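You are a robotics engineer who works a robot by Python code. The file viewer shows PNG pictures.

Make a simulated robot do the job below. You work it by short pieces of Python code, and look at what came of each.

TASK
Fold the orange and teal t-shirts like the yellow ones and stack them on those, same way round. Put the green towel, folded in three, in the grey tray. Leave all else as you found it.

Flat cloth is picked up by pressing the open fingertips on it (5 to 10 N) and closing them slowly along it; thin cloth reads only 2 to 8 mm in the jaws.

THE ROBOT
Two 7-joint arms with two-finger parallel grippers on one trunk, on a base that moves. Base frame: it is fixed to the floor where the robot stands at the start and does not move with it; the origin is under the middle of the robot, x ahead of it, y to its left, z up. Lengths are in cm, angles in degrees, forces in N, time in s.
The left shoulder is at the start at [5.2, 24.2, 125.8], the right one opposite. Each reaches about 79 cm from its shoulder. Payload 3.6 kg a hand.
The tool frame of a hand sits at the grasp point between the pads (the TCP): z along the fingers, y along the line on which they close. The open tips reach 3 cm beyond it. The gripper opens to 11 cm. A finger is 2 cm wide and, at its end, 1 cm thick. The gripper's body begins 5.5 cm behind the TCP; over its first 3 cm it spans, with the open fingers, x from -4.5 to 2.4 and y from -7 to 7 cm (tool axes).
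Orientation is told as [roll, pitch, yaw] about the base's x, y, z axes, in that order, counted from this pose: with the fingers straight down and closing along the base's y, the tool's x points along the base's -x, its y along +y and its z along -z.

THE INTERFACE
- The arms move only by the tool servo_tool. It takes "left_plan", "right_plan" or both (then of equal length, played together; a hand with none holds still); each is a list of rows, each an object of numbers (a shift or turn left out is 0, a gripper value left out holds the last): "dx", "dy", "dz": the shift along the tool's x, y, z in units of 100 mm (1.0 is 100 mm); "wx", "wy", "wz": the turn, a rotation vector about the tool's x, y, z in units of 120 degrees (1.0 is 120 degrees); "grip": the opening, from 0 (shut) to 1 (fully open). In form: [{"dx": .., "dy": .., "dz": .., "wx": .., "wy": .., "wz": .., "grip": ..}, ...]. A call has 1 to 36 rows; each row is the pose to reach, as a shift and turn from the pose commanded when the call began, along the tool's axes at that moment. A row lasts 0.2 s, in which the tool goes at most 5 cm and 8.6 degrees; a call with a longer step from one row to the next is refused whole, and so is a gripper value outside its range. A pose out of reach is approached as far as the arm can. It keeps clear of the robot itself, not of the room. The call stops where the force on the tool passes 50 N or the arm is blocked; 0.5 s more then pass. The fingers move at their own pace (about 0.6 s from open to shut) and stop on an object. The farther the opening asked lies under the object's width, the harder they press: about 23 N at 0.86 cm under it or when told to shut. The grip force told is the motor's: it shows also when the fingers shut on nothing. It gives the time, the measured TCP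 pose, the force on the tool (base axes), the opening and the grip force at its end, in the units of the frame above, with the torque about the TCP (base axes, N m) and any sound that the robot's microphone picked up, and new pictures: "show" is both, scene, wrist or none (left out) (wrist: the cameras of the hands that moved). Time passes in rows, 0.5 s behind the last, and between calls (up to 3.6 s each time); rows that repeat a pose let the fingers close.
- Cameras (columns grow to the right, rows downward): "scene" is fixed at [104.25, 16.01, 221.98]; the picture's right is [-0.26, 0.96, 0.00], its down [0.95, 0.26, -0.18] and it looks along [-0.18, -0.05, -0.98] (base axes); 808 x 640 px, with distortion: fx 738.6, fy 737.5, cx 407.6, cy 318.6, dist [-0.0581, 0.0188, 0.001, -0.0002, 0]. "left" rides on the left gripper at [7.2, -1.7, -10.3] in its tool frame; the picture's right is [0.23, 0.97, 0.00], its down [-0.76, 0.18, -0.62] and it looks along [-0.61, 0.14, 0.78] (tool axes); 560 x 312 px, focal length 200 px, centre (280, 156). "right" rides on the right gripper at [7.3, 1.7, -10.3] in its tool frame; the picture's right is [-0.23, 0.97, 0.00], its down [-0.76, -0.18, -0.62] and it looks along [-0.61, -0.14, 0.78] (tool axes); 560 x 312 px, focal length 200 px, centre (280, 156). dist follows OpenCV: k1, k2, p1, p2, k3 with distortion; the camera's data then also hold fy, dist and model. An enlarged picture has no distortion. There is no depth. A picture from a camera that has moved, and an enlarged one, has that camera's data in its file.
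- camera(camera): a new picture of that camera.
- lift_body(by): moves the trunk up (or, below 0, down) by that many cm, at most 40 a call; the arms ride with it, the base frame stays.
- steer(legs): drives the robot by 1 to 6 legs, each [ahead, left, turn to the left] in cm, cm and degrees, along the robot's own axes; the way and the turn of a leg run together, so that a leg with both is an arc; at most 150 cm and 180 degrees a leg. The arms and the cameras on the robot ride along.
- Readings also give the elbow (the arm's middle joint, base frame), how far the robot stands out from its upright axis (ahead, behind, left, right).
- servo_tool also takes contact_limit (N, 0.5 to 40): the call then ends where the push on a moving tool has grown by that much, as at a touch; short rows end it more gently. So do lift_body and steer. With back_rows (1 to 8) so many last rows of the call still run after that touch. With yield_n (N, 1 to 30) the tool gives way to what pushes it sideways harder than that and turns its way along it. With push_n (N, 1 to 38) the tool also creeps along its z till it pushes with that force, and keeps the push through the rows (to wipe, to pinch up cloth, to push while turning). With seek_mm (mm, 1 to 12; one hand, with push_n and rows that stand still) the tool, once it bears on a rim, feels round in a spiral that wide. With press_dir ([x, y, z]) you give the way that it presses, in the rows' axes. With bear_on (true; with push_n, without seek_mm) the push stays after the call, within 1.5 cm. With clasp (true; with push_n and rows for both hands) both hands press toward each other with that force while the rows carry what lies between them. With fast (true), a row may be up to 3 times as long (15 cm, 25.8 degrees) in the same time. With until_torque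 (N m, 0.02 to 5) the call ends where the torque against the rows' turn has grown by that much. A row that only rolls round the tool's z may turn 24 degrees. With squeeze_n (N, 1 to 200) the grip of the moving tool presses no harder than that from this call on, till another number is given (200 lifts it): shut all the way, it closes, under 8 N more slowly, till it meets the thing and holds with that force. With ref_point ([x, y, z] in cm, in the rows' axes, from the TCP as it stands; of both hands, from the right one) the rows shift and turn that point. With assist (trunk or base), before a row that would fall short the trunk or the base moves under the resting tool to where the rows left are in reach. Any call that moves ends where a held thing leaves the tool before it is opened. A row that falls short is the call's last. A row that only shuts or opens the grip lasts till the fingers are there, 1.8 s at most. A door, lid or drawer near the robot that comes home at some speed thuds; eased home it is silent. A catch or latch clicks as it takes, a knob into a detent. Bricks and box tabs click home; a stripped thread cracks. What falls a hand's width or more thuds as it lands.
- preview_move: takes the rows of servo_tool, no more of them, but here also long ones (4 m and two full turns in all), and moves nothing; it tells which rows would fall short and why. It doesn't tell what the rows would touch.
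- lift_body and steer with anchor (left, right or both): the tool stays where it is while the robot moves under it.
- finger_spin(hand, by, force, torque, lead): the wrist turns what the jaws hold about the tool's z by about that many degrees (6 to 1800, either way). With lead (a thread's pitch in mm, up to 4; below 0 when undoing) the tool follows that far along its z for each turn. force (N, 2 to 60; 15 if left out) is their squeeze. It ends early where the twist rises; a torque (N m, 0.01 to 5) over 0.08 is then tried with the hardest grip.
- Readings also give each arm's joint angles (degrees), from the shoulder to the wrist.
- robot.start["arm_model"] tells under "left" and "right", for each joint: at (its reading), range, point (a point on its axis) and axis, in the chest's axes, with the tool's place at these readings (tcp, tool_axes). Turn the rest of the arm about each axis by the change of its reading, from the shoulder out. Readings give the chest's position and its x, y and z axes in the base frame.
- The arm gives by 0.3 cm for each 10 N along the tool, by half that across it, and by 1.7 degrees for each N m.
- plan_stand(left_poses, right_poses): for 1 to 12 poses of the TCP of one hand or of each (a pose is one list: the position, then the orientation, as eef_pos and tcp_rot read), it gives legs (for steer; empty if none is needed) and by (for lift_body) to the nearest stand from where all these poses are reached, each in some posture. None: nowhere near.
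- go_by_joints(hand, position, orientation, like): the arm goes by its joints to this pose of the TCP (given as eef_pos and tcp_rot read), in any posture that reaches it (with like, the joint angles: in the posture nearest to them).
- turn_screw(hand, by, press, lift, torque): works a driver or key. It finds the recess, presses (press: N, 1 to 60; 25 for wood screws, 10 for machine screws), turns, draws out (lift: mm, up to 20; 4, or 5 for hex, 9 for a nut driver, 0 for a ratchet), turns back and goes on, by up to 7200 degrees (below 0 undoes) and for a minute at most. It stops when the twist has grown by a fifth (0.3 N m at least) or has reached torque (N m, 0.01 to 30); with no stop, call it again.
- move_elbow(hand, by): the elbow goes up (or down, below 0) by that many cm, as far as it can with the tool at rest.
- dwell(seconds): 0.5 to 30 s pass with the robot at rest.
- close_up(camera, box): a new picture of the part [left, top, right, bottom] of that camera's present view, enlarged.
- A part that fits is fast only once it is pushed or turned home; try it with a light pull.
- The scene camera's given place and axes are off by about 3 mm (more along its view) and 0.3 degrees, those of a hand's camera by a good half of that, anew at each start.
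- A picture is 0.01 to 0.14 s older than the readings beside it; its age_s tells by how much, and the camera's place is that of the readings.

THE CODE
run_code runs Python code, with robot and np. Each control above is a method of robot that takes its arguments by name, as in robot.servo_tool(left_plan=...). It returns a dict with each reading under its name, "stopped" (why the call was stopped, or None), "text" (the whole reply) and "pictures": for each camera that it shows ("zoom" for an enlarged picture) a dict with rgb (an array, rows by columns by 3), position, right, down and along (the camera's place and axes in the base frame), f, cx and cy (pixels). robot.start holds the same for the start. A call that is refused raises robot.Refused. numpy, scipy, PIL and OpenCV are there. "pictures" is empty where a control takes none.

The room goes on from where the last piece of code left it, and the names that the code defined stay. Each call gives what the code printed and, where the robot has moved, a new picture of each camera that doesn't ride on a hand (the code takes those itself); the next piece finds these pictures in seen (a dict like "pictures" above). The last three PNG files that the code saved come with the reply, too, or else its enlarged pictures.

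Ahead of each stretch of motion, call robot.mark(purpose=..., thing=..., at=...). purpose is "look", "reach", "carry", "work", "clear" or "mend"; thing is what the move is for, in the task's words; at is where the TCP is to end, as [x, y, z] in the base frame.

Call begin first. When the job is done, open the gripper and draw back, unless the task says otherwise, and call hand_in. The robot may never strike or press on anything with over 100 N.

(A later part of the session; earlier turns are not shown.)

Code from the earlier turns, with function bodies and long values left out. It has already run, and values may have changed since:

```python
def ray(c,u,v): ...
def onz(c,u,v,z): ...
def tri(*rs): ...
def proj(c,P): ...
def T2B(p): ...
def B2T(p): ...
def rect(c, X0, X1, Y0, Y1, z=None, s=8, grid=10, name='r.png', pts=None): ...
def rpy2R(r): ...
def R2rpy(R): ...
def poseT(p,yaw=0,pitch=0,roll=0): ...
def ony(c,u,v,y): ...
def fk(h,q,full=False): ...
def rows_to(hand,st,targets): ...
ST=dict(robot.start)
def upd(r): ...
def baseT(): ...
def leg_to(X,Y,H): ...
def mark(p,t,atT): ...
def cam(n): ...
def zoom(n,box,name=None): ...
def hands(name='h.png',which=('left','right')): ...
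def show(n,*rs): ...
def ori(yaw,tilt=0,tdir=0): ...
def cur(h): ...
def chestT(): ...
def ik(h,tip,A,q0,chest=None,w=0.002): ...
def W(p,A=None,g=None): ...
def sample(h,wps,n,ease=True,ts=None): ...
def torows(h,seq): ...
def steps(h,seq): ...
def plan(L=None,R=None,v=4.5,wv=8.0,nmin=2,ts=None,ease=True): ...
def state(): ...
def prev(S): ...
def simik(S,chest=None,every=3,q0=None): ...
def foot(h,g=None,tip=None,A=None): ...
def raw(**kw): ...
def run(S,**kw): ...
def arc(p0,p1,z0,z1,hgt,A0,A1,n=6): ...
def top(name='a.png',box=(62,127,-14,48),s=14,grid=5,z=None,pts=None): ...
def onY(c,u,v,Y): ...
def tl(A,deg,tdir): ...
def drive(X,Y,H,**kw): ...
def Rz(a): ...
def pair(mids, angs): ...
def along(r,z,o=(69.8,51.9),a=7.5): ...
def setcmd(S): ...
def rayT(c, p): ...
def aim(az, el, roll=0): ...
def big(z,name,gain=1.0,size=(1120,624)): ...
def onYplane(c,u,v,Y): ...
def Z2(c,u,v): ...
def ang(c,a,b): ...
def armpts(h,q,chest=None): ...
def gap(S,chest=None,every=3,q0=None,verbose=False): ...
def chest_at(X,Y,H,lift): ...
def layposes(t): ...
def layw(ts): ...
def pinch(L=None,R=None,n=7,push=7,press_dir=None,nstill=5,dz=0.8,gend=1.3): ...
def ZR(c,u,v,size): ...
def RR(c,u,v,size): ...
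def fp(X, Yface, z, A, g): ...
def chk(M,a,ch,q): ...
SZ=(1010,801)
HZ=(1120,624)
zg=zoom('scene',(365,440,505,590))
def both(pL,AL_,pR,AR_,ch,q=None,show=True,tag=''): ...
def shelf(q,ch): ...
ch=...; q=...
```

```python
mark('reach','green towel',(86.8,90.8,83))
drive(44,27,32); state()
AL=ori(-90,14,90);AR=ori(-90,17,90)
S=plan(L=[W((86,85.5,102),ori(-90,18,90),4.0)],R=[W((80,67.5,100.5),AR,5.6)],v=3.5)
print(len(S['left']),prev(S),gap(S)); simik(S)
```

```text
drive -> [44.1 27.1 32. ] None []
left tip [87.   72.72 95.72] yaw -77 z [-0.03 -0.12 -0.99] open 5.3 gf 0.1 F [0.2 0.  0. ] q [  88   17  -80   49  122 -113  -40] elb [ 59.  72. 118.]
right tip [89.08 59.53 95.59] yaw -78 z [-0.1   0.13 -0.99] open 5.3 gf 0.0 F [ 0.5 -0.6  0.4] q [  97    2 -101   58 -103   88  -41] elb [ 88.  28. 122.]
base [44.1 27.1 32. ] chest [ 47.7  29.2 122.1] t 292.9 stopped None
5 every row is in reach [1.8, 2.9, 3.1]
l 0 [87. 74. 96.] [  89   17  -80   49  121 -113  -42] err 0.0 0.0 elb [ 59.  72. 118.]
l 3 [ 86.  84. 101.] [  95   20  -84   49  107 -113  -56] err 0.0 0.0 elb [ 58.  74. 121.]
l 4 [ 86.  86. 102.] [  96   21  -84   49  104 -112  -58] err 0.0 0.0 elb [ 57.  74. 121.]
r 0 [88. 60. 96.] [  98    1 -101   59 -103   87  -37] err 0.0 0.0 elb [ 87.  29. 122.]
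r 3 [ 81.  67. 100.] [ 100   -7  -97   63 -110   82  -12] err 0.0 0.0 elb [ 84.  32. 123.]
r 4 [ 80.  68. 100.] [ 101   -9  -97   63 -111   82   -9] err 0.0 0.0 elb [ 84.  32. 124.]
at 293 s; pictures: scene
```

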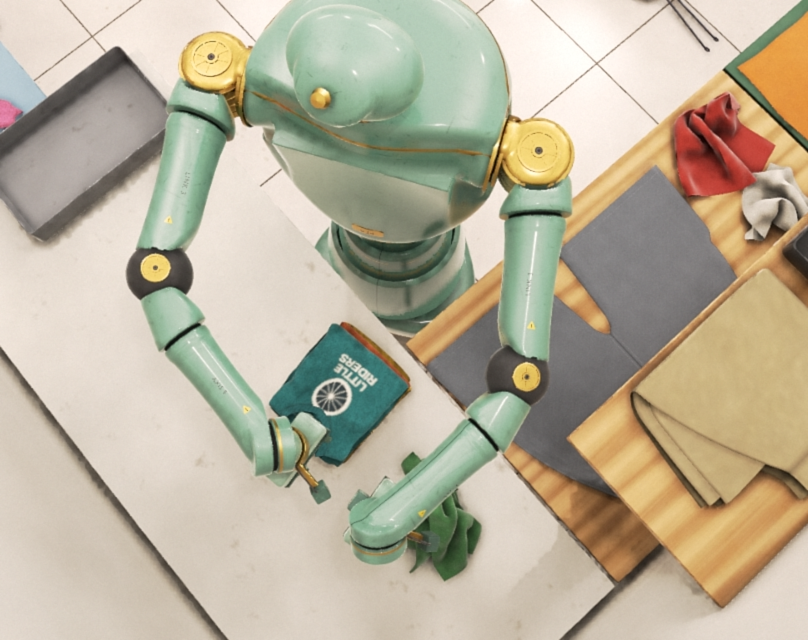

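```python
X,Y,H=baseT()
for hov,t in(((87,90,102),18),((88,91,101),18),((88,91,100),16)):
  for lfe in(-14,-11):
    q={h:np.array(ST[h+'_joint angles'],float) for h in('left','right')}
    print(hov,t,lfe)
    for lf in(-4,(-4+lfe)/2,lfe):
        ch=chest_at(X,Y,H,lf); dz=lf+4
        both(np.array(hov)+[0,0,dz],ori(-90,t,90),(79.5,69,100+dz),ori(-90,17,90),ch,q,tag='  '); print('     shelf',shelf(q['left'],ch))
    both((86.8,90.8,80),ori(-90,14,90),(78.5,71.8,82),ori(-90,17,90),ch,q,tag='  G'); print('     shelf',shelf(q['left'],ch))
```

```text
(87, 90, 102) 18 -14
   l [  98   14  -88   27  104 -104  -76] e0.0/0.0 el[ 61  71 122] | r [ 100  -12  -97   58 -110   81  -11] e0.0/0.0 el[ 83  34 123] gap 3.7
     shelf 6.1
   l [ 100   21  -88   42  105 -107  -66] e0.0/0.0 el[ 59  75 117] | r [ 103  -11  -96   64 -112   82   -6] e0.0/0.0 el[ 85  34 118] gap 4.7
     shelf 2.5
   l [ 103   27  -89   54  107 -110  -59] e0.0/0.0 el[ 59  78 112] | r [ 106   -9  -96   70 -114   82   -2] e0.0/0.0 el[ 87  35 113] gap 5.4
     shelf 0.3
  G l [ 92  23 -89  42 100 -93 -72] e0.0/0.0 el[ 60  76 106] | r [  97  -17 -100   56 -117   75   -4] e0.0/0.0 el[ 83  37 108] gap 2.7
     shelf 5.5
(87, 90, 102) 18 -11
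   l [  98   14  -88   27  104 -104  -76] e0.0/0.0 el[ 61  71 122] | r [ 100  -12  -97   58 -110   81  -11] e0.0/0.0 el[ 83  34 123] gap 3.7
     shelf 6.1
   l [  99   19  -88   38  105 -106  -69] e0.0/0.0 el[ 60  74 119] | r [ 102  -11  -97   62 -112   81   -8] e0.0/0.0 el[ 84  34 120] gap 4.4
     shelf 3.5
   l [ 101   24  -88   48  106 -108  -63] e0.0/0.0 el[ 59  76 115] | r [ 104  -10  -96   66 -113   82   -4] e0.0/0.0 el[ 86  34 116] gap 5.0
     shelf 1.2
  G l [ 88  15 -90  25  99 -86 -83] e0.0/0.0 el[ 62  72 108] | r [  91  -20 -101   48 -116   72   -8] e0.0/0.0 el[ 81  37 109] gap 2.0
     shelf 7.4
(88, 91, 101) 18 -14
   l [ 97   6 -85  11  98 -98 -86] e0.6/0.7 el[ 63  68 122] | r [ 100  -12  -97   58 -110   81  -11] e0.0/0.0 el[ 83  34 123] gap 2.4
     shelf 9.2
   l [  98   16  -85   31  101 -104  -74] e0.0/0.0 el[ 61  73 116] | r [ 103  -11  -96   64 -112   82   -6] e0.0/0.0 el[ 85  34 118] gap 3.7
     shelf 4.7
   l [ 101   23  -85   46  103 -108  -64] e0.0/0.0 el[ 60  77 111] | r [ 106   -9  -96   70 -114   82   -2] e0.0/0.0 el[ 87  35 113] gap 4.8
     shelf 1.8
  G l [ 91  23 -86  42  98 -95 -72] e0.0/0.0 el[ 60  76 106] | r [  97  -17 -100   56 -117   75   -4] e0.0/0.0 el[ 83  37 108] gap 2.6
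     shelf 5.8
(88, 91, 101) 18 -11
   l [ 97   6 -85  11  98 -98 -86] e0.6/0.7 el[ 63  68 122] | r [ 100  -12  -97   58 -110   81  -11] e0.0/0.0 el[ 83  34 123] gap 2.4
     shelf 9.2
   l [  98   12  -84   23  100 -102  -79] e0.0/0.0 el[ 62  71 118] | r [ 102  -11  -97   62 -112   81   -8] e0.0/0.0 el[ 84  34 120] gap 3.2
     shelf 6.6
   l [  99   19  -85   38  102 -106  -70] e0.0/0.0 el[ 61  75 114] | r [ 104  -10  -96   66 -113   82   -4] e0.0/0.0 el[ 86  34 116] gap 4.2
     shelf 2.8
  G l [ 87  15 -86  25  96 -87 -83] e0.0/0.0 el[ 62  72 108] | r [  91  -20 -101   48 -116   72   -8] e0.0/0.0 el[ 81  37 109] gap 1.9
     shelf 7.5
(88, 91, 100) 16 -14
   l [ 96   7 -83  11  98 -98 -87] e0.9/1.1 el[ 63  68 121] | r [ 100  -12  -97   58 -110   81  -11] e0.0/0.0 el[ 83  34 123] gap 2.3
     shelf 8.9
   l [  97   14  -82   25  100 -103  -78] e0.0/0.0 el[ 62  72 116] | r [ 103  -11  -96   64 -112   82   -6] e0.0/0.0 el[ 85  34 118] gap 3.4
     shelf 5.6
   l [ 100   22  -83   44  103 -108  -67] e0.0/0.0 el[ 60  77 110] | r [ 106   -9  -96   70 -114   82   -2] e0.0/0.0 el[ 87  35 113] gap 4.7
     shelf 2.4
  G l [ 91  23 -84  42  97 -95 -72] e0.0/0.0 el[ 60  76 106] | r [  97  -17 -100   56 -117   75   -4] e0.0/0.0 el[ 83  37 108] gap 2.6
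     shelf 6.0
(88, 91, 100) 16 -11
   l [ 96   7 -83  11  98 -98 -87] e0.9/1.1 el[ 63  68 121] | r [ 100  -12  -97   58 -110   81  -11] e0.0/0.0 el[ 83  34 123] gap 2.3
     shelf 8.9
   l [  97    7  -82   11   98 -100  -86] e0.1/0.1 el[ 64  69 118] | r [ 102  -11  -97   62 -112   81   -8] e0.0/0.0 el[ 84  34 120] gap 2.3
     shelf 8.9
   l [  98   18  -82   34  101 -106  -72] e0.0/0.0 el[ 61  74 114] | r [ 104  -10  -96   66 -113   82   -4] e0.0/0.0 el[ 86  34 116] gap 4.0
     shelf 3.4
  G l [ 87  15 -85  25  95 -88 -83] e0.0/0.0 el[ 62  72 107] | r [  91  -20 -101   48 -116   72   -8] e0.0/0.0 el[ 81  37 109] gap 1.9
     shelf 7.6
at 293 s; pictures: none, as the robot has not moved
```

```python
S=plan(L=[W((87,90,97.5),ori(-90,20,90),4.0)],R=[W((79.5,69.5,97.5),ori(-90,17,90),5.6)],v=3.5)
pv=prev(S); print(len(S['left']),pv,gap(S)); simik(S)
q={h:np.array(ST[h+'_joint angles'],float) for h in('left','right')}
for lf in(-4,-7.5,-11):
    ch=chest_at(X,Y,H,lf); dz=lf+4
    both((87,90,97.5+dz),ori(-90,20,90),(79.5,69.5,97.5+dz),ori(-90,17,90),ch,q,tag='  '); sh=shelf(q['left'],ch); print('     shelf',sh)
if pv.startswith('every') and sh>3:
    r=run(S); state()
    if B2T(ST['left_elbow'])[1]<73:
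        r=upd(robot.lift_body(by=-7)); print(r['stopped']); state()
    cs=hands('h.png')
```

```text
7 every row is in reach [1.9, 3.3, 1.8, 1.8]
l 0 [87. 74. 96.] [  89   16  -80   48  121 -113  -42] err 0.0 0.0 elb [ 59.  72. 118.]
l 3 [87. 83. 97.] [  92   15  -84   37  108 -107  -61] err 0.0 0.0 elb [ 60.  71. 119.]
l 6 [87. 90. 98.] [ 93  12 -89  24  98 -96 -78] err 0.0 0.0 elb [ 61.  70. 120.]
r 0 [89. 60. 96.] [  97    1 -101   58 -103   87  -39] err 0.0 0.0 elb [ 87.  29. 122.]
r 3 [83. 65. 97.] [  97   -7  -99   58 -107   82  -22] err 0.0 0.0 elb [ 85.  32. 122.]
r 6 [80. 70. 98.] [  97  -14  -98   54 -111   79  -11] err 0.0 0.0 elb [ 82.  34. 122.]
   l [ 93  15 -90  30  99 -98 -74] e0.0/0.0 el[ 60  72 120] | r [  97  -14  -98   55 -111   79  -11] e0.0/0.0 el[ 82  34 121] gap 2.2
     shelf 5.7
   l [  95   20  -90   41  100 -100  -68] e0.0/0.0 el[ 59  74 116] | r [  99  -13  -98   59 -112   79   -8] e0.0/0.0 el[ 83  35 118] gap 2.9
     shelf 3.4
   l [  97   24  -90   49  101 -102  -63] e0.0/0.0 el[ 59  76 113] | r [ 101  -12  -97   64 -114   80   -4] e0.0/0.0 el[ 85  35 115] gap 3.5
     shelf 1.5
at 293 s; pictures: scene
```

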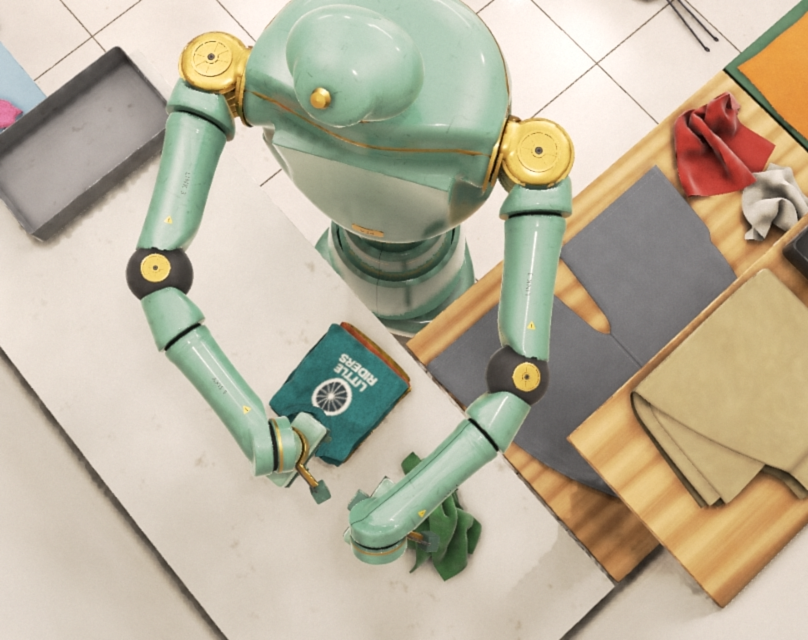

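```python
for hov,t,lfe in(((87,90.5,93),21,-10),((87,90.5,92),21,-10),((87,90.8,92),20,-10),((87,90.8,91),21,-9)):
    q={h:np.array(ST[h+'_joint angles'],float) for h in('left','right')}
    print(hov,t,lfe)
    for lf in(-4,(-4+lfe)/2,lfe):
        ch=chest_at(X,Y,H,lf); dz=lf+4
        both(np.array(hov)+[0,0,dz],ori(-90,t,90),(79.5,69,96+dz),ori(-90,17,90),ch,q,tag='  '); print('     shelf',shelf(q['left'],ch))
    both((86.8,90.8,80),ori(-90,18,90),(78.5,71.8,82),ori(-90,18,90),ch,q,tag='  G'); print('     shelf',shelf(q['left'],ch))
```

```text
(87, 90.5, 93) 21 -10
   l [ 90  11 -93  23  98 -89 -80] e0.0/0.0 el[ 61  70 118] | r [  96  -13  -98   57 -113   78   -9] e0.0/0.0 el[ 82  34 121] gap 0.7
     shelf 7.2
   l [ 92  17 -94  35  98 -92 -73] e0.0/0.0 el[ 60  73 115] | r [  97  -12  -98   60 -114   78   -7] e0.0/0.0 el[ 84  34 118] gap 1.7
     shelf 4.6
   l [ 94  21 -95  43  98 -93 -68] e0.0/0.0 el[ 59  75 112] | r [  99  -11  -98   64 -115   78   -4] e0.0/0.0 el[ 85  34 115] gap 2.4
     shelf 2.9
  G l [ 87  14 -94  26  96 -83 -80] e0.0/0.0 el[ 61  72 108] | r [  88  -19 -101   47 -117   70   -8] e0.0/0.0 el[ 81  37 109] gap 1.3
     shelf 7.5
(87, 90.5, 92) 21 -10
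   l [ 89  10 -94  20  98 -87 -82] e0.0/0.0 el[ 62  69 117] | r [  96  -13  -98   57 -113   78   -9] e0.0/0.0 el[ 82  34 121] gap 0.1
     shelf 7.9
   l [ 91  16 -95  33  98 -90 -74] e0.0/0.0 el[ 60  73 114] | r [  97  -12  -98   60 -114   78   -7] e0.0/0.0 el[ 84  34 118] gap 1.2
     shelf 4.9
   l [ 93  20 -96  42  98 -92 -68] e0.0/0.0 el[ 60  75 112] | r [  99  -11  -98   64 -115   78   -4] e0.0/0.0 el[ 85  34 115] gap 2.0
     shelf 3.3
  G l [ 87  14 -95  26  97 -83 -80] e0.0/0.0 el[ 62  72 108] | r [  88  -19 -101   47 -117   70   -8] e0.0/0.0 el[ 81  37 109] gap 1.3
     shelf 7.5
(87, 90.8, 92) 20 -10
   l [ 88   6 -91  12  97 -86 -87] e0.1/0.1 el[ 63  68 117] | r [  96  -13  -98   57 -113   78   -9] e0.0/0.0 el[ 82  34 121] gap -0.1
     shelf 9.3
   l [ 90  15 -92  30  97 -90 -76] e0.0/0.0 el[ 61  72 114] | r [  97  -12  -98   60 -114   78   -7] e0.0/0.0 el[ 84  34 118] gap 1.4
     shelf 5.4
   l [ 92  20 -93  40  97 -92 -70] e0.0/0.0 el[ 60  75 111] | r [  99  -11  -98   64 -115   78   -4] e0.0/0.0 el[ 85  34 115] gap 2.2
     shelf 3.6
  G l [ 86  14 -93  26  95 -83 -80] e0.0/0.0 el[ 61  72 108] | r [  88  -19 -101   47 -117   70   -8] e0.0/0.0 el[ 81  37 109] gap 1.3
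     shelf 7.5
(87, 90.8, 91) 21 -9
   l [ 87   6 -90  12  94 -85 -87] e0.1/0.1 el[ 63  68 116] | r [  96  -13  -98   57 -113   78   -9] e0.0/0.0 el[ 82  34 121] gap -0.7
     shelf 9.5
   l [ 89  14 -91  28  94 -89 -77] e0.0/0.0 el[ 61  71 114] | r [  97  -12  -98   60 -114   78   -7] e0.0/0.0 el[ 83  34 118] gap 0.7
     shelf 6.1
   l [ 90  18 -92  37  94 -91 -72] e0.0/0.0 el[ 60  74 112] | r [  98  -11  -98   63 -115   78   -5] e0.0/0.0 el[ 85  34 116] gap 1.4
     shelf 4.4
  G l [ 84   7 -91  12  95 -79 -89] e0.1/0.1 el[ 63  69 109] | r [  86  -21 -101   44 -116   69   -9] e0.0/0.0 el[ 80  37 110] gap 0.6
     shelf 10.6
at 293 s; pictures: none, as the robot has not moved
```

```python
S=plan(L=[W((87,84,95),ori(-86,15,90),4.5),W((87,90.5,92.7),ori(-90,20,90),4.0)],R=[W((84,63.5,96),ori(-85,13,95),5.6),W((80,67,96),ori(-90,17,90),5.6)],v=3.5)
pv=prev(S); print(len(S['left']),pv,gap(S,every=1))
if pv.startswith('every'):
    r=run(S); state()
    if B2T(ST['left_elbow'])[1]<72.5:
        r=upd(robot.lift_body(by=-6)); print(r['stopped']); state()
    cs=hands('h.png')
```

```text
7 left hand would fall short: row 7 (row 7: the arm is stretched; short by 0.4 cm and 0.0 degrees; the last pose is in reach with the trunk moved by -15.0 cm; with assist the robot looks for a place from which the rows are in reach) [1.9, 2.2, 2.8, 3.4, 3.6, 2.4, 1.7, 1.7]
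at 293 s; pictures: scene
```

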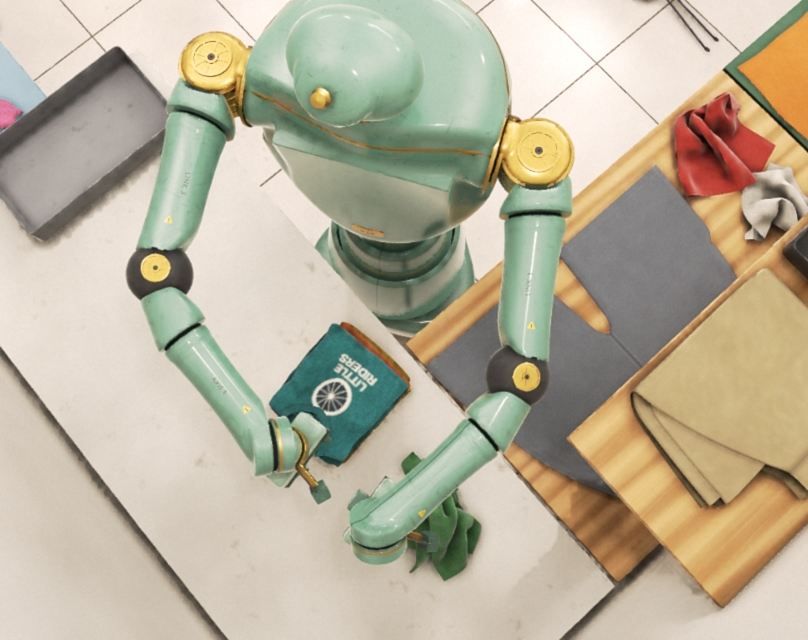

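```python
S=plan(L=[W((87,84,95),ori(-86,15,90),4.5),W((86.7,90.2,93.0),ori(-90,21,90),4.0)],R=[W((84,63.5,96),ori(-85,13,95),5.6),W((80,66.7,96),ori(-90,17,90),5.6)],v=3.5)
pv=prev(S); print(len(S['left']),pv,gap(S,every=1))
if pv.startswith('every'):
    r=run(S); state()
    if B2T(ST['left_elbow'])[1]<72.5:
        r=upd(robot.lift_body(by=-6)); print(r['stopped']); state()
    cs=hands('h.png')
```

```text
7 every row is in reach [1.9, 2.2, 2.7, 3.4, 3.6, 3.1, 2.5, 2.5]
left tip [86.62 90.16 93.03] yaw -90 z [-0.    0.36 -0.93] open 4.01 gf 0.1 F [ 0.2 -0.2 -0.3] q [ 88  10 -84  22  90 -92 -80] elb [ 61.  70. 117.]
right tip [79.95 66.71 96.05] yaw -90 z [ 0.    0.3  -0.96] open 5.59 gf 0.1 F [ 0.6 -0.2  0.3] q [  96   -7  -99   66 -113   77   -5] elb [ 85.  32. 121.]
base [44.1 27.1 32. ] chest [ 47.7  29.2 122.1] t 294.8 stopped None
None
left tip [86.68 90.27 87.18] yaw -90 z [-0.    0.36 -0.93] open 4.01 gf 0.1 F [ 0.3 -0.1 -0.4] q [  79   15  -48   42   65 -110  -71] elb [ 60.  72. 106.]
right tip [79.95 66.65 90.16] yaw -90 z [ 0.    0.29 -0.96] open 5.59 gf 0.1 F [ 0.1 -0.7  0.6] q [ 103   -6 -103   71 -110   74    1] elb [ 86.  33. 117.]
base [44.1 27.1 32. ] chest [ 49.2  30.2 116.1] t 296.1 stopped None
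at 296 s; pictures: scene, h.png
```

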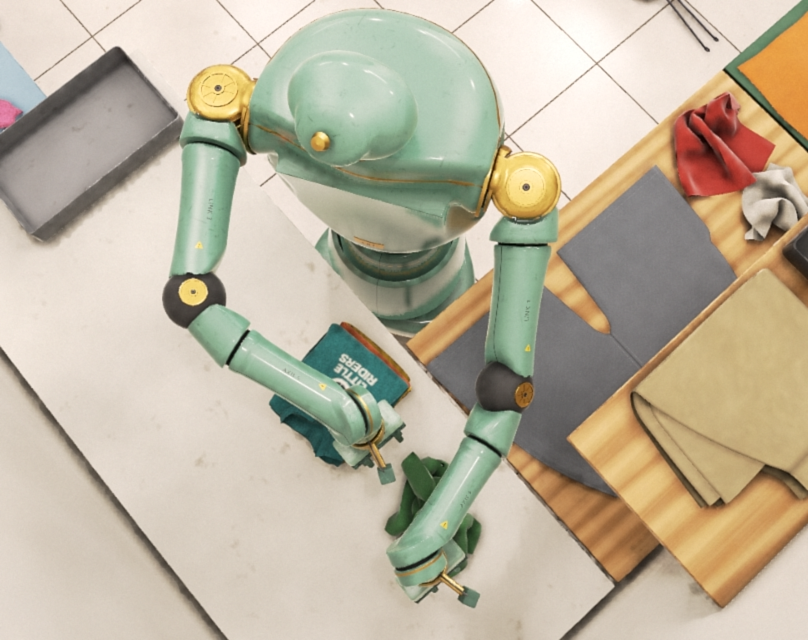

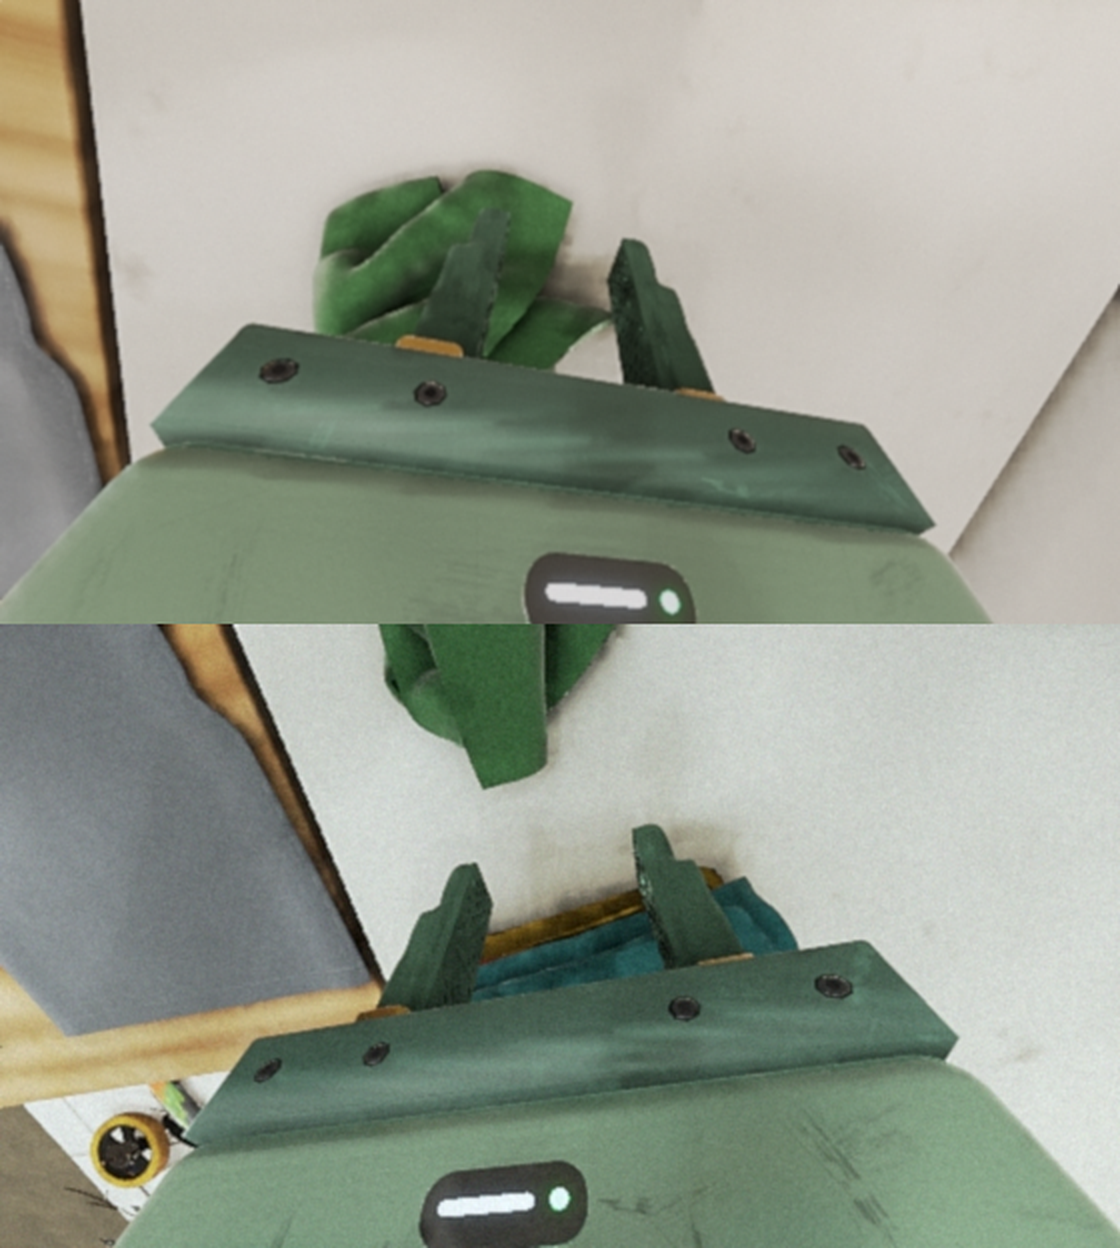

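```python
GS=(1212,961)
zr=zoom('right',(170,0,350,100)); big(zr,'r.png',2.0,(1120,624))
zl=zoom('left',(145,70,325,185)); big(zl,'l.png',1.6,(1120,624))
for nm,c,a,b in(('A',cs[1],(484,163),(464,73)),('A2',cs[1],(544,142),(390,155)),('B',cs[0],(571,202),(666,902)),('C',cs[0],(610,316),(446,846)),('D',cs[0],(438,178),(843,730))):
    p,e=tri(Z2(c,*a),RR(zg,*b,GS)); print(nm,B2T(p).round(1),np.round(e,2))
```

```text
A [76.8 70.5 85.7] [0.15 0.15]
A2 [79.9 70.7 86.5] [0.22 0.22]
B [87.6 91.9 81.8] [0.33 0.33]
C [91.2 86.5 81.5] [0.48 0.48]
D [80.9 91.6 82.7] [0.06 0.06]
at 296 s; pictures: r.png, l.png
```

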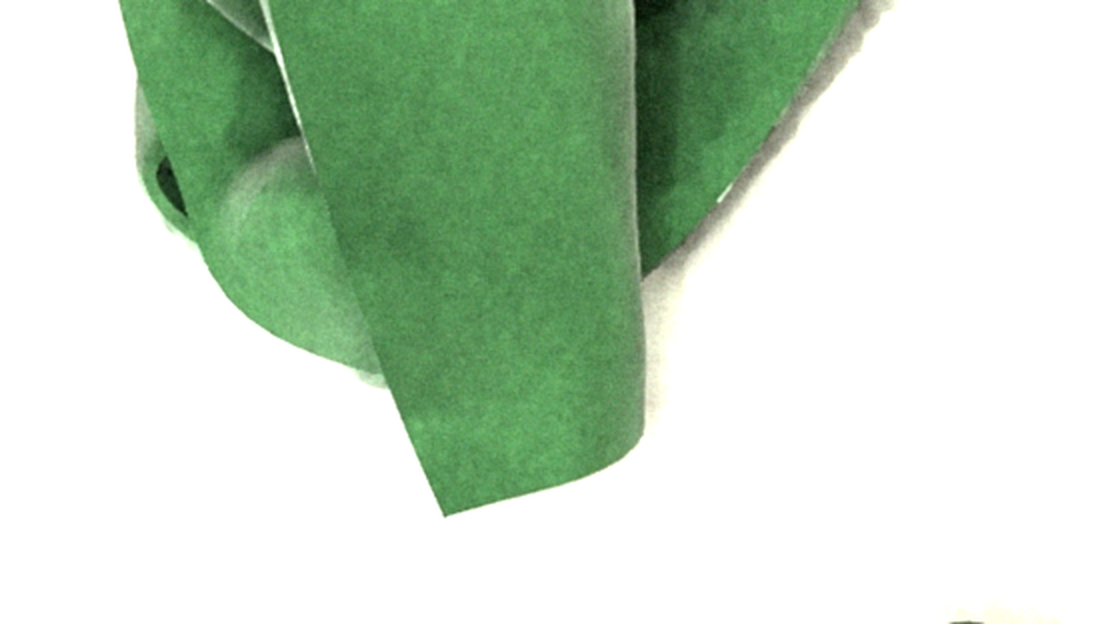

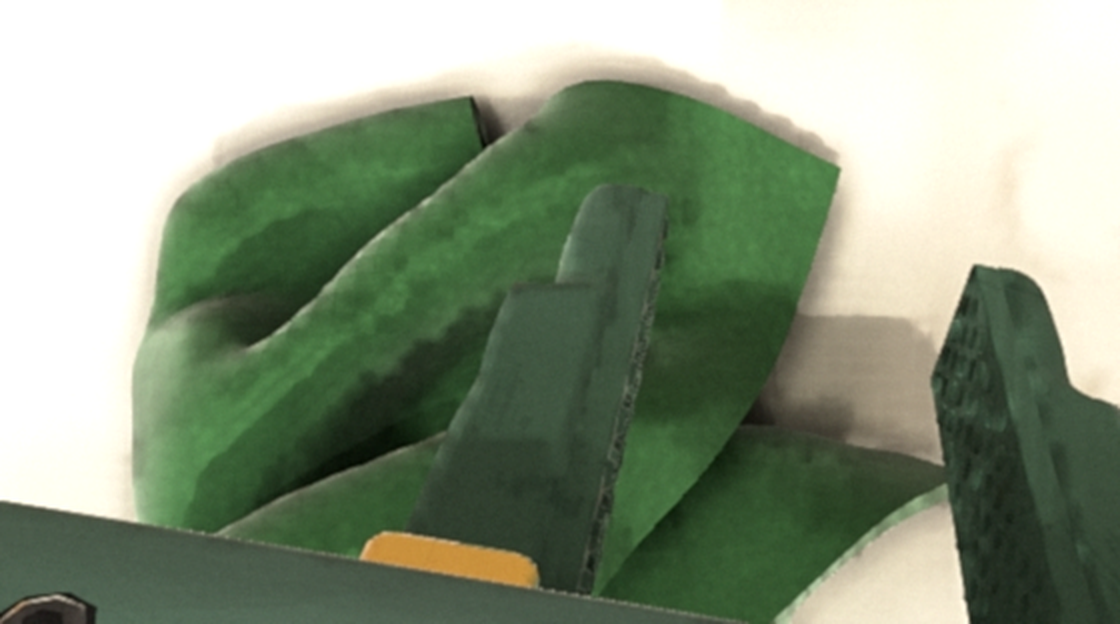

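```python
AL=tl(ori(-90,21,90),3,180);AR=ori(-90,17,90)
S=plan(L=[W((86.7,90.7,84.5),AL,3.9),W((86.7,90.7,81.9),AL,3.9)],R=[W((78.8,70.7,88.6),AR,5.4),W((78.7,71.5,86),AR,5.4),W((78.7,72.1,83.8),AR,5.4)],v=2.0)
pv=prev(S); print(len(S['left']),pv,gap(S,every=1)); simik(S)
S_=plan(L=[W((86.7,91.2,80.1),AL,3.9)]); print(prev(S_))
```

```text
7 every row is in reach [2.3, 0.4, -1.2, -1.8, -1.5, -1.1, -0.8, -0.8]
l 0 [87. 90. 87.] [  79   14  -49   40   64 -109  -72] err 0.0 0.0 elb [ 60.  72. 107.]
l 3 [87. 91. 84.] [ 82   9 -52  25  61 -99 -80] err 0.0 0.0 elb [ 62.  70. 108.]
l 6 [87. 91. 82.] [ 83   5 -54  13  58 -89 -87] err 0.0 0.0 elb [ 64.  68. 109.]
r 0 [80. 67. 90.] [ 102   -8 -103   69 -110   74    0] err 0.0 0.0 elb [ 86.  33. 116.]
r 3 [79. 71. 88.] [  98  -17 -103   53 -108   73   -7] err 0.0 0.0 elb [ 82.  36. 114.]
r 6 [79. 72. 84.] [  92  -22 -105   43 -108   70  -11] err 0.0 0.0 elb [ 80.  37. 111.]
left hand would fall short: row 2 (row 2: the arm is stretched; short by 1.1 cm and 0.0 degrees; the last pose is in reach with the trunk moved by -10.0 cm; with assist the robot looks for a place from which the rows are in reach)
at 296 s; pictures: scene
```

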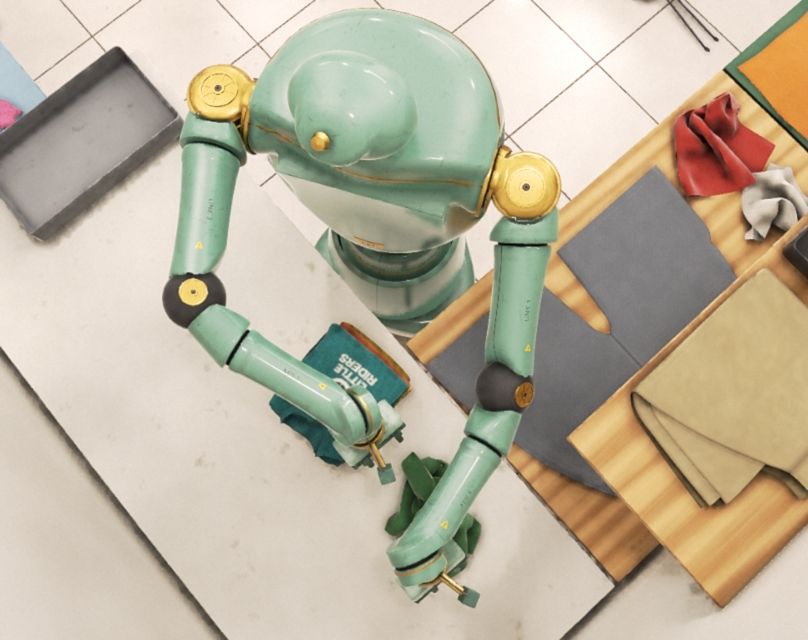

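```python
q={h:np.array(ST[h+'_joint angles'],float) for h in('left','right')}
ch=chest_at(X,Y,H,-14)
pl,Al=cur('left');pr,Ar=cur('right')
both(pl-[0,0,4],Al,pr-[0,0,4],Ar,ch,q); print(shelf(q['left'],ch))
for tL,tR in((14,19),(12,20),(16,21)):
    q2=dict(q); both((86.7,91.0,80.1),tl(ori(-90,tL,90),3,180),(78.7,72.1,83.8),ori(-90,tR,90),ch,q2,tag=str((tL,tR))); print(shelf(q2['left'],ch))
```

```text
l [  77   20  -46   55   69 -119  -64] e0.0/0.0 el[ 59  75 100] | r [ 106   -5 -102   77 -112   74    5] e0.0/0.0 el[ 88  33 113] gap 3.7
11.2
(14, 19) l [  81   14  -46   35   68 -109  -76] e0.0/0.0 el[ 62  73 102] | r [ 101  -16 -102   59 -111   71   -1] e0.0/0.0 el[ 84  37 110] gap 0.3
10.6
(12, 20) l [  83   13  -45   31   69 -108  -79] e0.0/0.0 el[ 62  73 103] | r [ 101  -15 -102   60 -112   70    1] e0.0/0.0 el[ 84  37 110] gap 1.0
10.3
(16, 21) l [  80   15  -47   38   67 -110  -74] e0.0/0.0 el[ 61  73 102] | r [ 100  -15 -102   62 -113   69    2] e0.0/0.0 el[ 85  36 110] gap 0.3
10.9
at 296 s; pictures: none, as the robot has not moved
```

```python
r=upd(robot.lift_body(by=-4)); print(r['stopped']); state()
AL=tl(ori(-90,13,90),3.5,180);AR=ori(-90,25,90)
S=plan(L=[W((86.7,90.8,82.6),AL,3.9),W((86.7,90.8,81.7),AL,3.9)],R=[W((78.7,69,84.9),tl(AR,-2,90),5.4),W((78.7,72.3,83.9),AR,5.4)],v=2.0)
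pv=prev(S); print(len(S['left']),pv,gap(S,every=1)); simik(S)
if pv.startswith('every') and min(gap(S,every=1))>0.8:
    run(S); state()
cs=hands('h.png')
```

```text
None
left tip [86.63 90.22 83.13] yaw -90 z [-0.    0.36 -0.93] open 4.01 gf 0.0 F [ 0.3  0.2 -0.7] q [  73   13  -30   52   54 -120  -71] elb [60. 72. 99.]
right tip [80.   66.66 86.15] yaw -90 z [ 0.    0.29 -0.96] open 5.59 gf 0.1 F [-0.1  0.1  0.7] q [ 107   -6 -104   76 -109   72    5] elb [ 88.  33. 113.]
base [44.1 27.1 32. ] chest [ 50.5  31.  112. ] t 297.2 stopped None
5 every row is in reach [2.8, 2.9, 2.5, 1.8, 1.2, 1.2]
l 0 [87. 90. 83.] [  74   12  -30   49   54 -120  -72] err 0.0 0.0 elb [60. 72. 99.]
l 3 [87. 91. 82.] [  83    9  -30   28   55 -112  -81] err 0.0 0.0 elb [ 63.  71. 104.]
l 4 [87. 91. 82.] [  83    9  -31   26   54 -110  -82] err 0.0 0.0 elb [ 63.  71. 104.]
r 0 [80. 67. 86.] [ 106   -6 -104   76 -110   71    6] err 0.0 0.0 elb [ 88.  33. 113.]
r 3 [79. 72. 84.] [ 101  -11 -104   68 -113   64    8] err 0.0 0.0 elb [ 86.  35. 110.]
r 4 [79. 72. 84.] [ 100  -12 -104   65 -113   63    6] err 0.0 0.0 elb [ 85.  35. 110.]
left tip [86.73 90.85 81.56] yaw -90 z [-0.06  0.23 -0.97] open 4.01 gf 0.0 F [ 0.3  0.2 -0.3] q [  83    9  -30   27   54 -110  -82] elb [ 63.  71. 104.]
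right tip [78.62 72.37 83.7 ] yaw -90 z [ 0.    0.42 -0.91] open 5.3 gf 0.0 F [ 0.4 -0.4  0.3] q [ 100  -12 -104   65 -113   63    6] elb [ 85.  36. 110.]
base [44.1 27.1 32. ] chest [ 50.5  31.1 112. ] t 298.7 stopped None
at 299 s; pictures: scene, h.png
```

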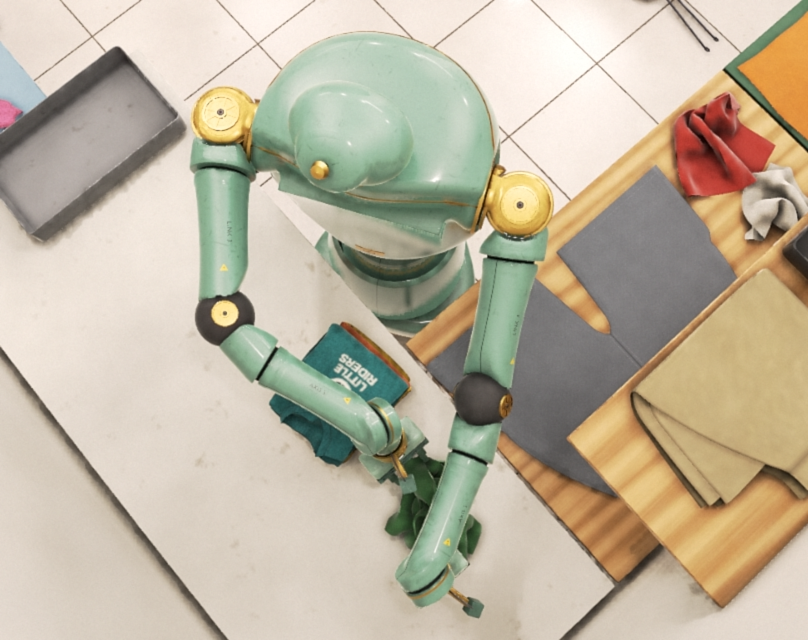

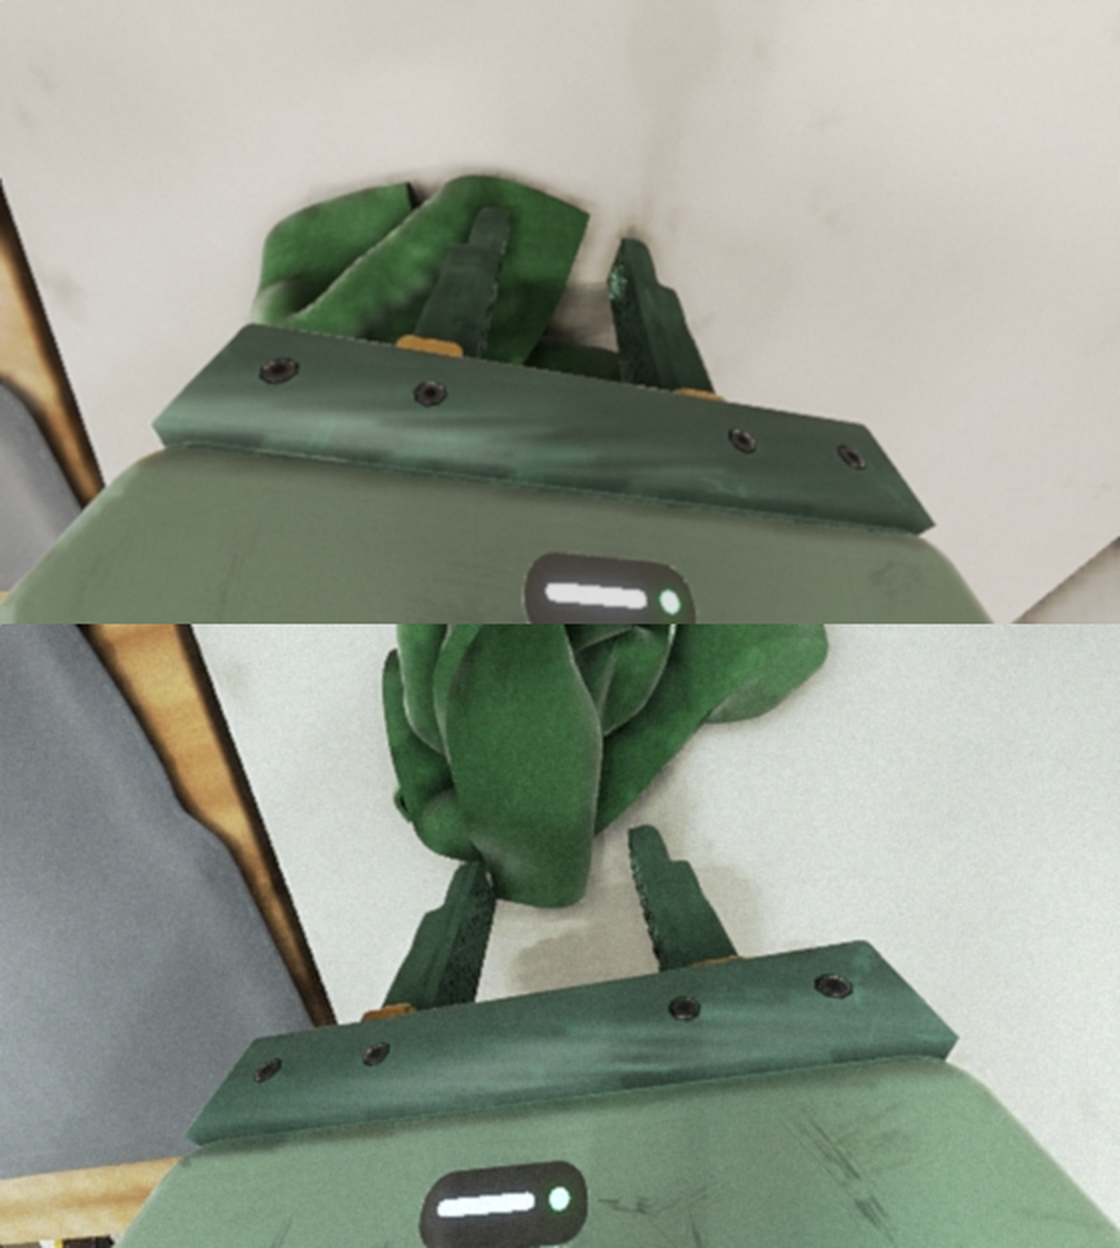

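```python
zr=zoom('right',(200,70,380,170)); big(zr,'r.png',2.0,(1120,624))
for nm,c,a,b in(('B',cs[0],(589,215),(666,902)),):
    p,e=tri(Z2(c,*a),RR(zg,*b,GS)); print(nm,B2T(p).round(1),np.round(e,2))
for zz in(83,84,85,86): print(zz,B2T(onz(cs[1],583/2,(900-624)/2,zz)).round(1),B2T(onz(cs[1],495/2,(900-624)/2,zz)).round(1))
print(B2T(cs[1]['position']).round(1))
z=zoom('scene',(350,410,490,520)); big(z,'s.png',1.4,(1010,801))
```

```text
B [87.8 92.1 80.8] [0.22 0.22]
83 [79.2 71.  83. ] [75.7 71.7 83. ]
84 [79.3 71.2 84. ] [76.  71.8 84. ]
85 [79.3 71.3 85. ] [76.2 71.9 85. ]
86 [79.4 71.5 86. ] [76.5 72.  86. ]
[80.3 73.4 98.9]
at 299 s; pictures: r.png, s.png
```

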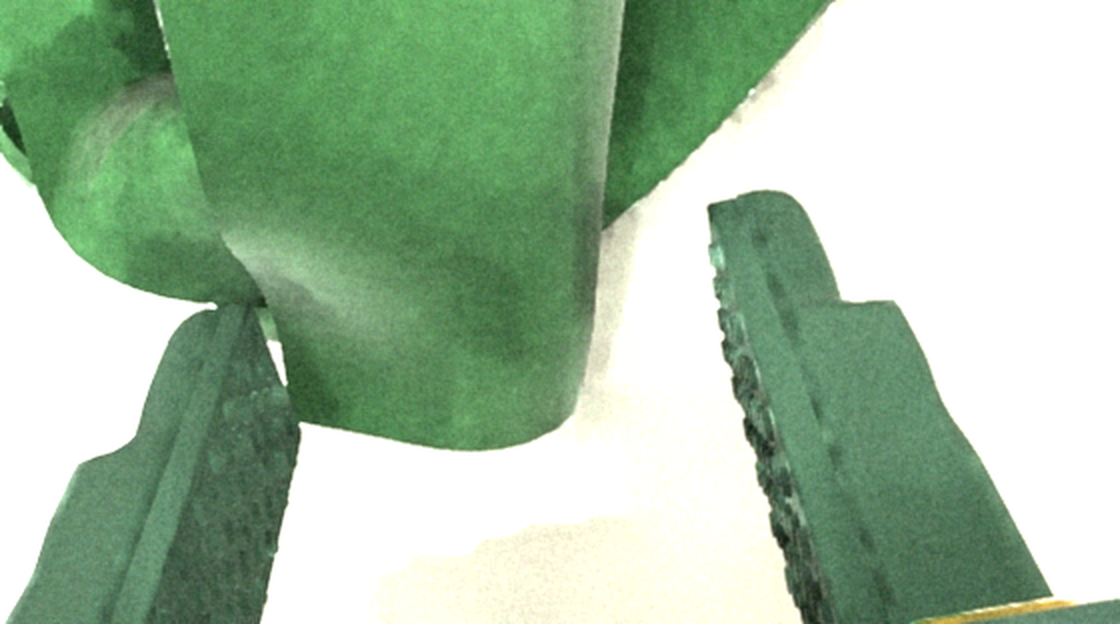

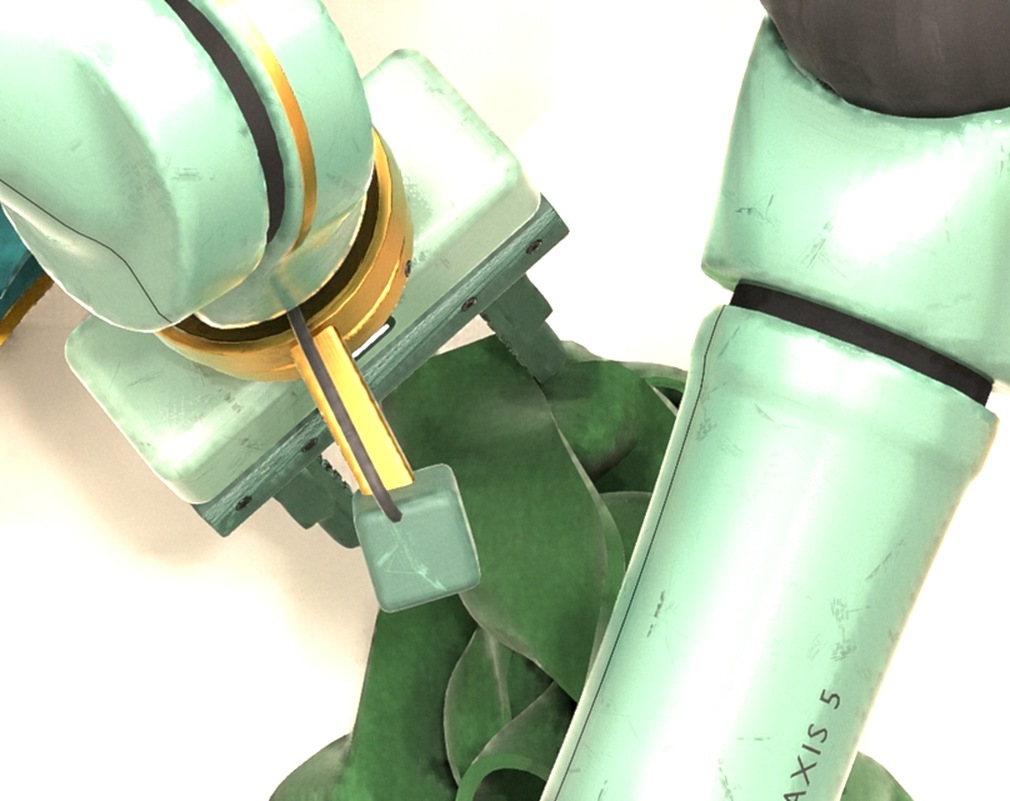

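```python
for nm,a,b in(('A',(298,422),(497,337)),('edge at bend',(225,238),(556,425)),('end mid',(480,450),(415,368))):
    p,e=tri(RR(zr,*a,HZ),RR(z,*b,SZ)); print(nm,B2T(p).round(1),np.round(e,2))
p,e=tri(RR(zr,225,238,HZ),RR(z,552,412,SZ)); print(B2T(p).round(1),np.round(e,2))
rect(z,72,86,66,80,z=84,s=60,grid=1,name='a.png')
rect(zr,72,86,66,80,z=84,s=60,grid=1,name='b.png')
```

```text
A [76.6 72.  86. ] [0.02 0.02]
edge at bend [76.9 74.3 87.9] [0.3 0.3]
end mid [78.5 71.3 86.1] [0.13 0.13]
[76.8 74.1 87.5] [0.15 0.15]
at 299 s; pictures: a.png, b.png
```

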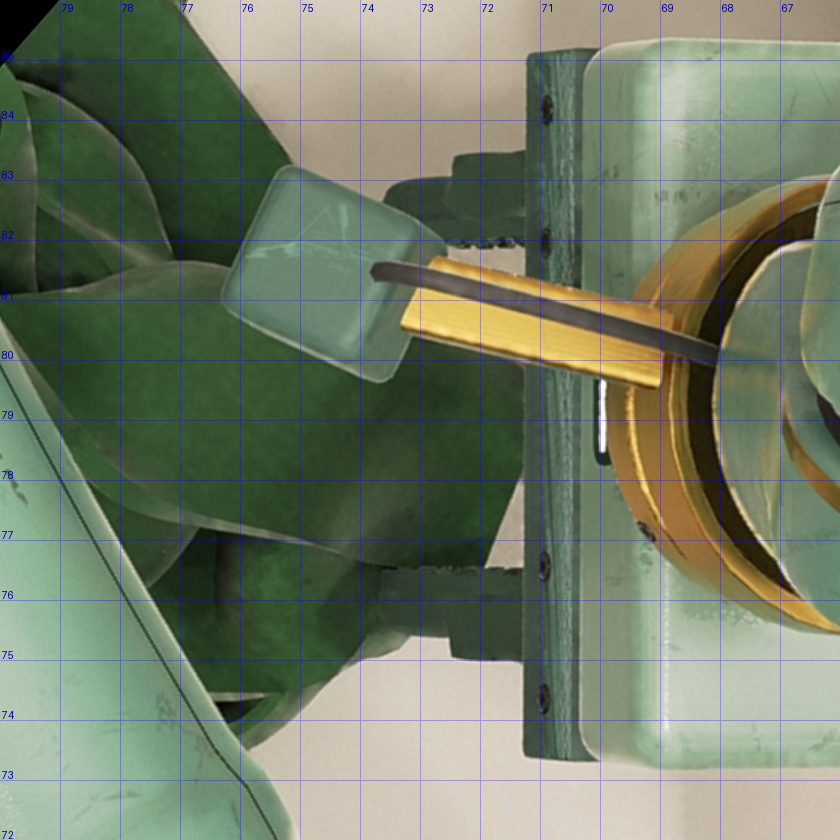

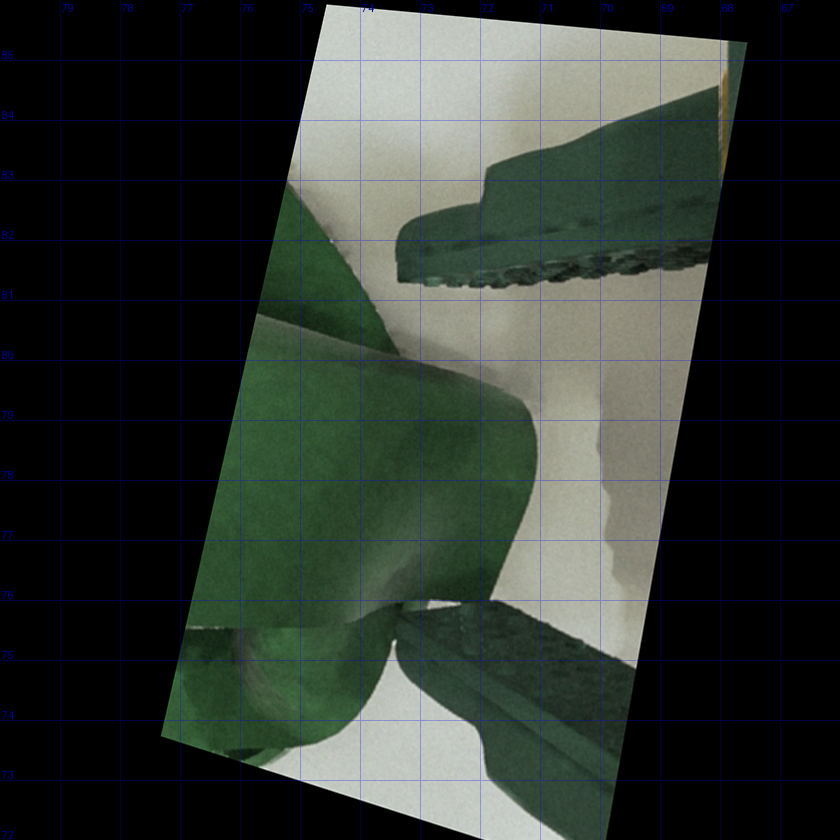

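```python
pr,Ar=cur('right')
S={'right':[(pr+np.array(d),Ar,g) for d,g in(((-0.5,0,0),5.4),((-0.7,0.3,-0.1),5.4),((-0.6,0.8,-0.3),5.4),((-0.5,0.9,-0.35),4.2),((-0.4,0.9,-0.35),2.8),((-0.3,0.9,-0.35),1.4),((-0.3,0.9,-0.35),0.),((-0.3,0.9,-0.35),0.))]}
print(prev(S),gap(S))
run(S); 
r=pinch(L=(-1.3,0),dz=0.8,nstill=5,push=7); state()
cs=hands('h.png')
```

```text
every row is in reach [0.8, 0.5, 0.6, 0.6]
left tip [85.59 91.01 80.28] yaw -90 z [-0.05  0.23 -0.97] open 0.7 gf 9.8 F [2.1 0.4 8.1] q [  78   12  -29   36   55 -114  -80] elb [ 61.  72. 101.]
right tip [78.38 73.24 83.42] yaw -90 z [ 0.    0.42 -0.91] open 0.86 gf 10.6 F [ 0.3 -0.5  0.6] q [ 100  -15 -104   61 -112   63    5] elb [ 84.  36. 109.]
base [44.1 27.1 32. ] chest [ 50.5  31.  112. ] t 308.8 stopped None
at 309 s; pictures: scene, h.png
```

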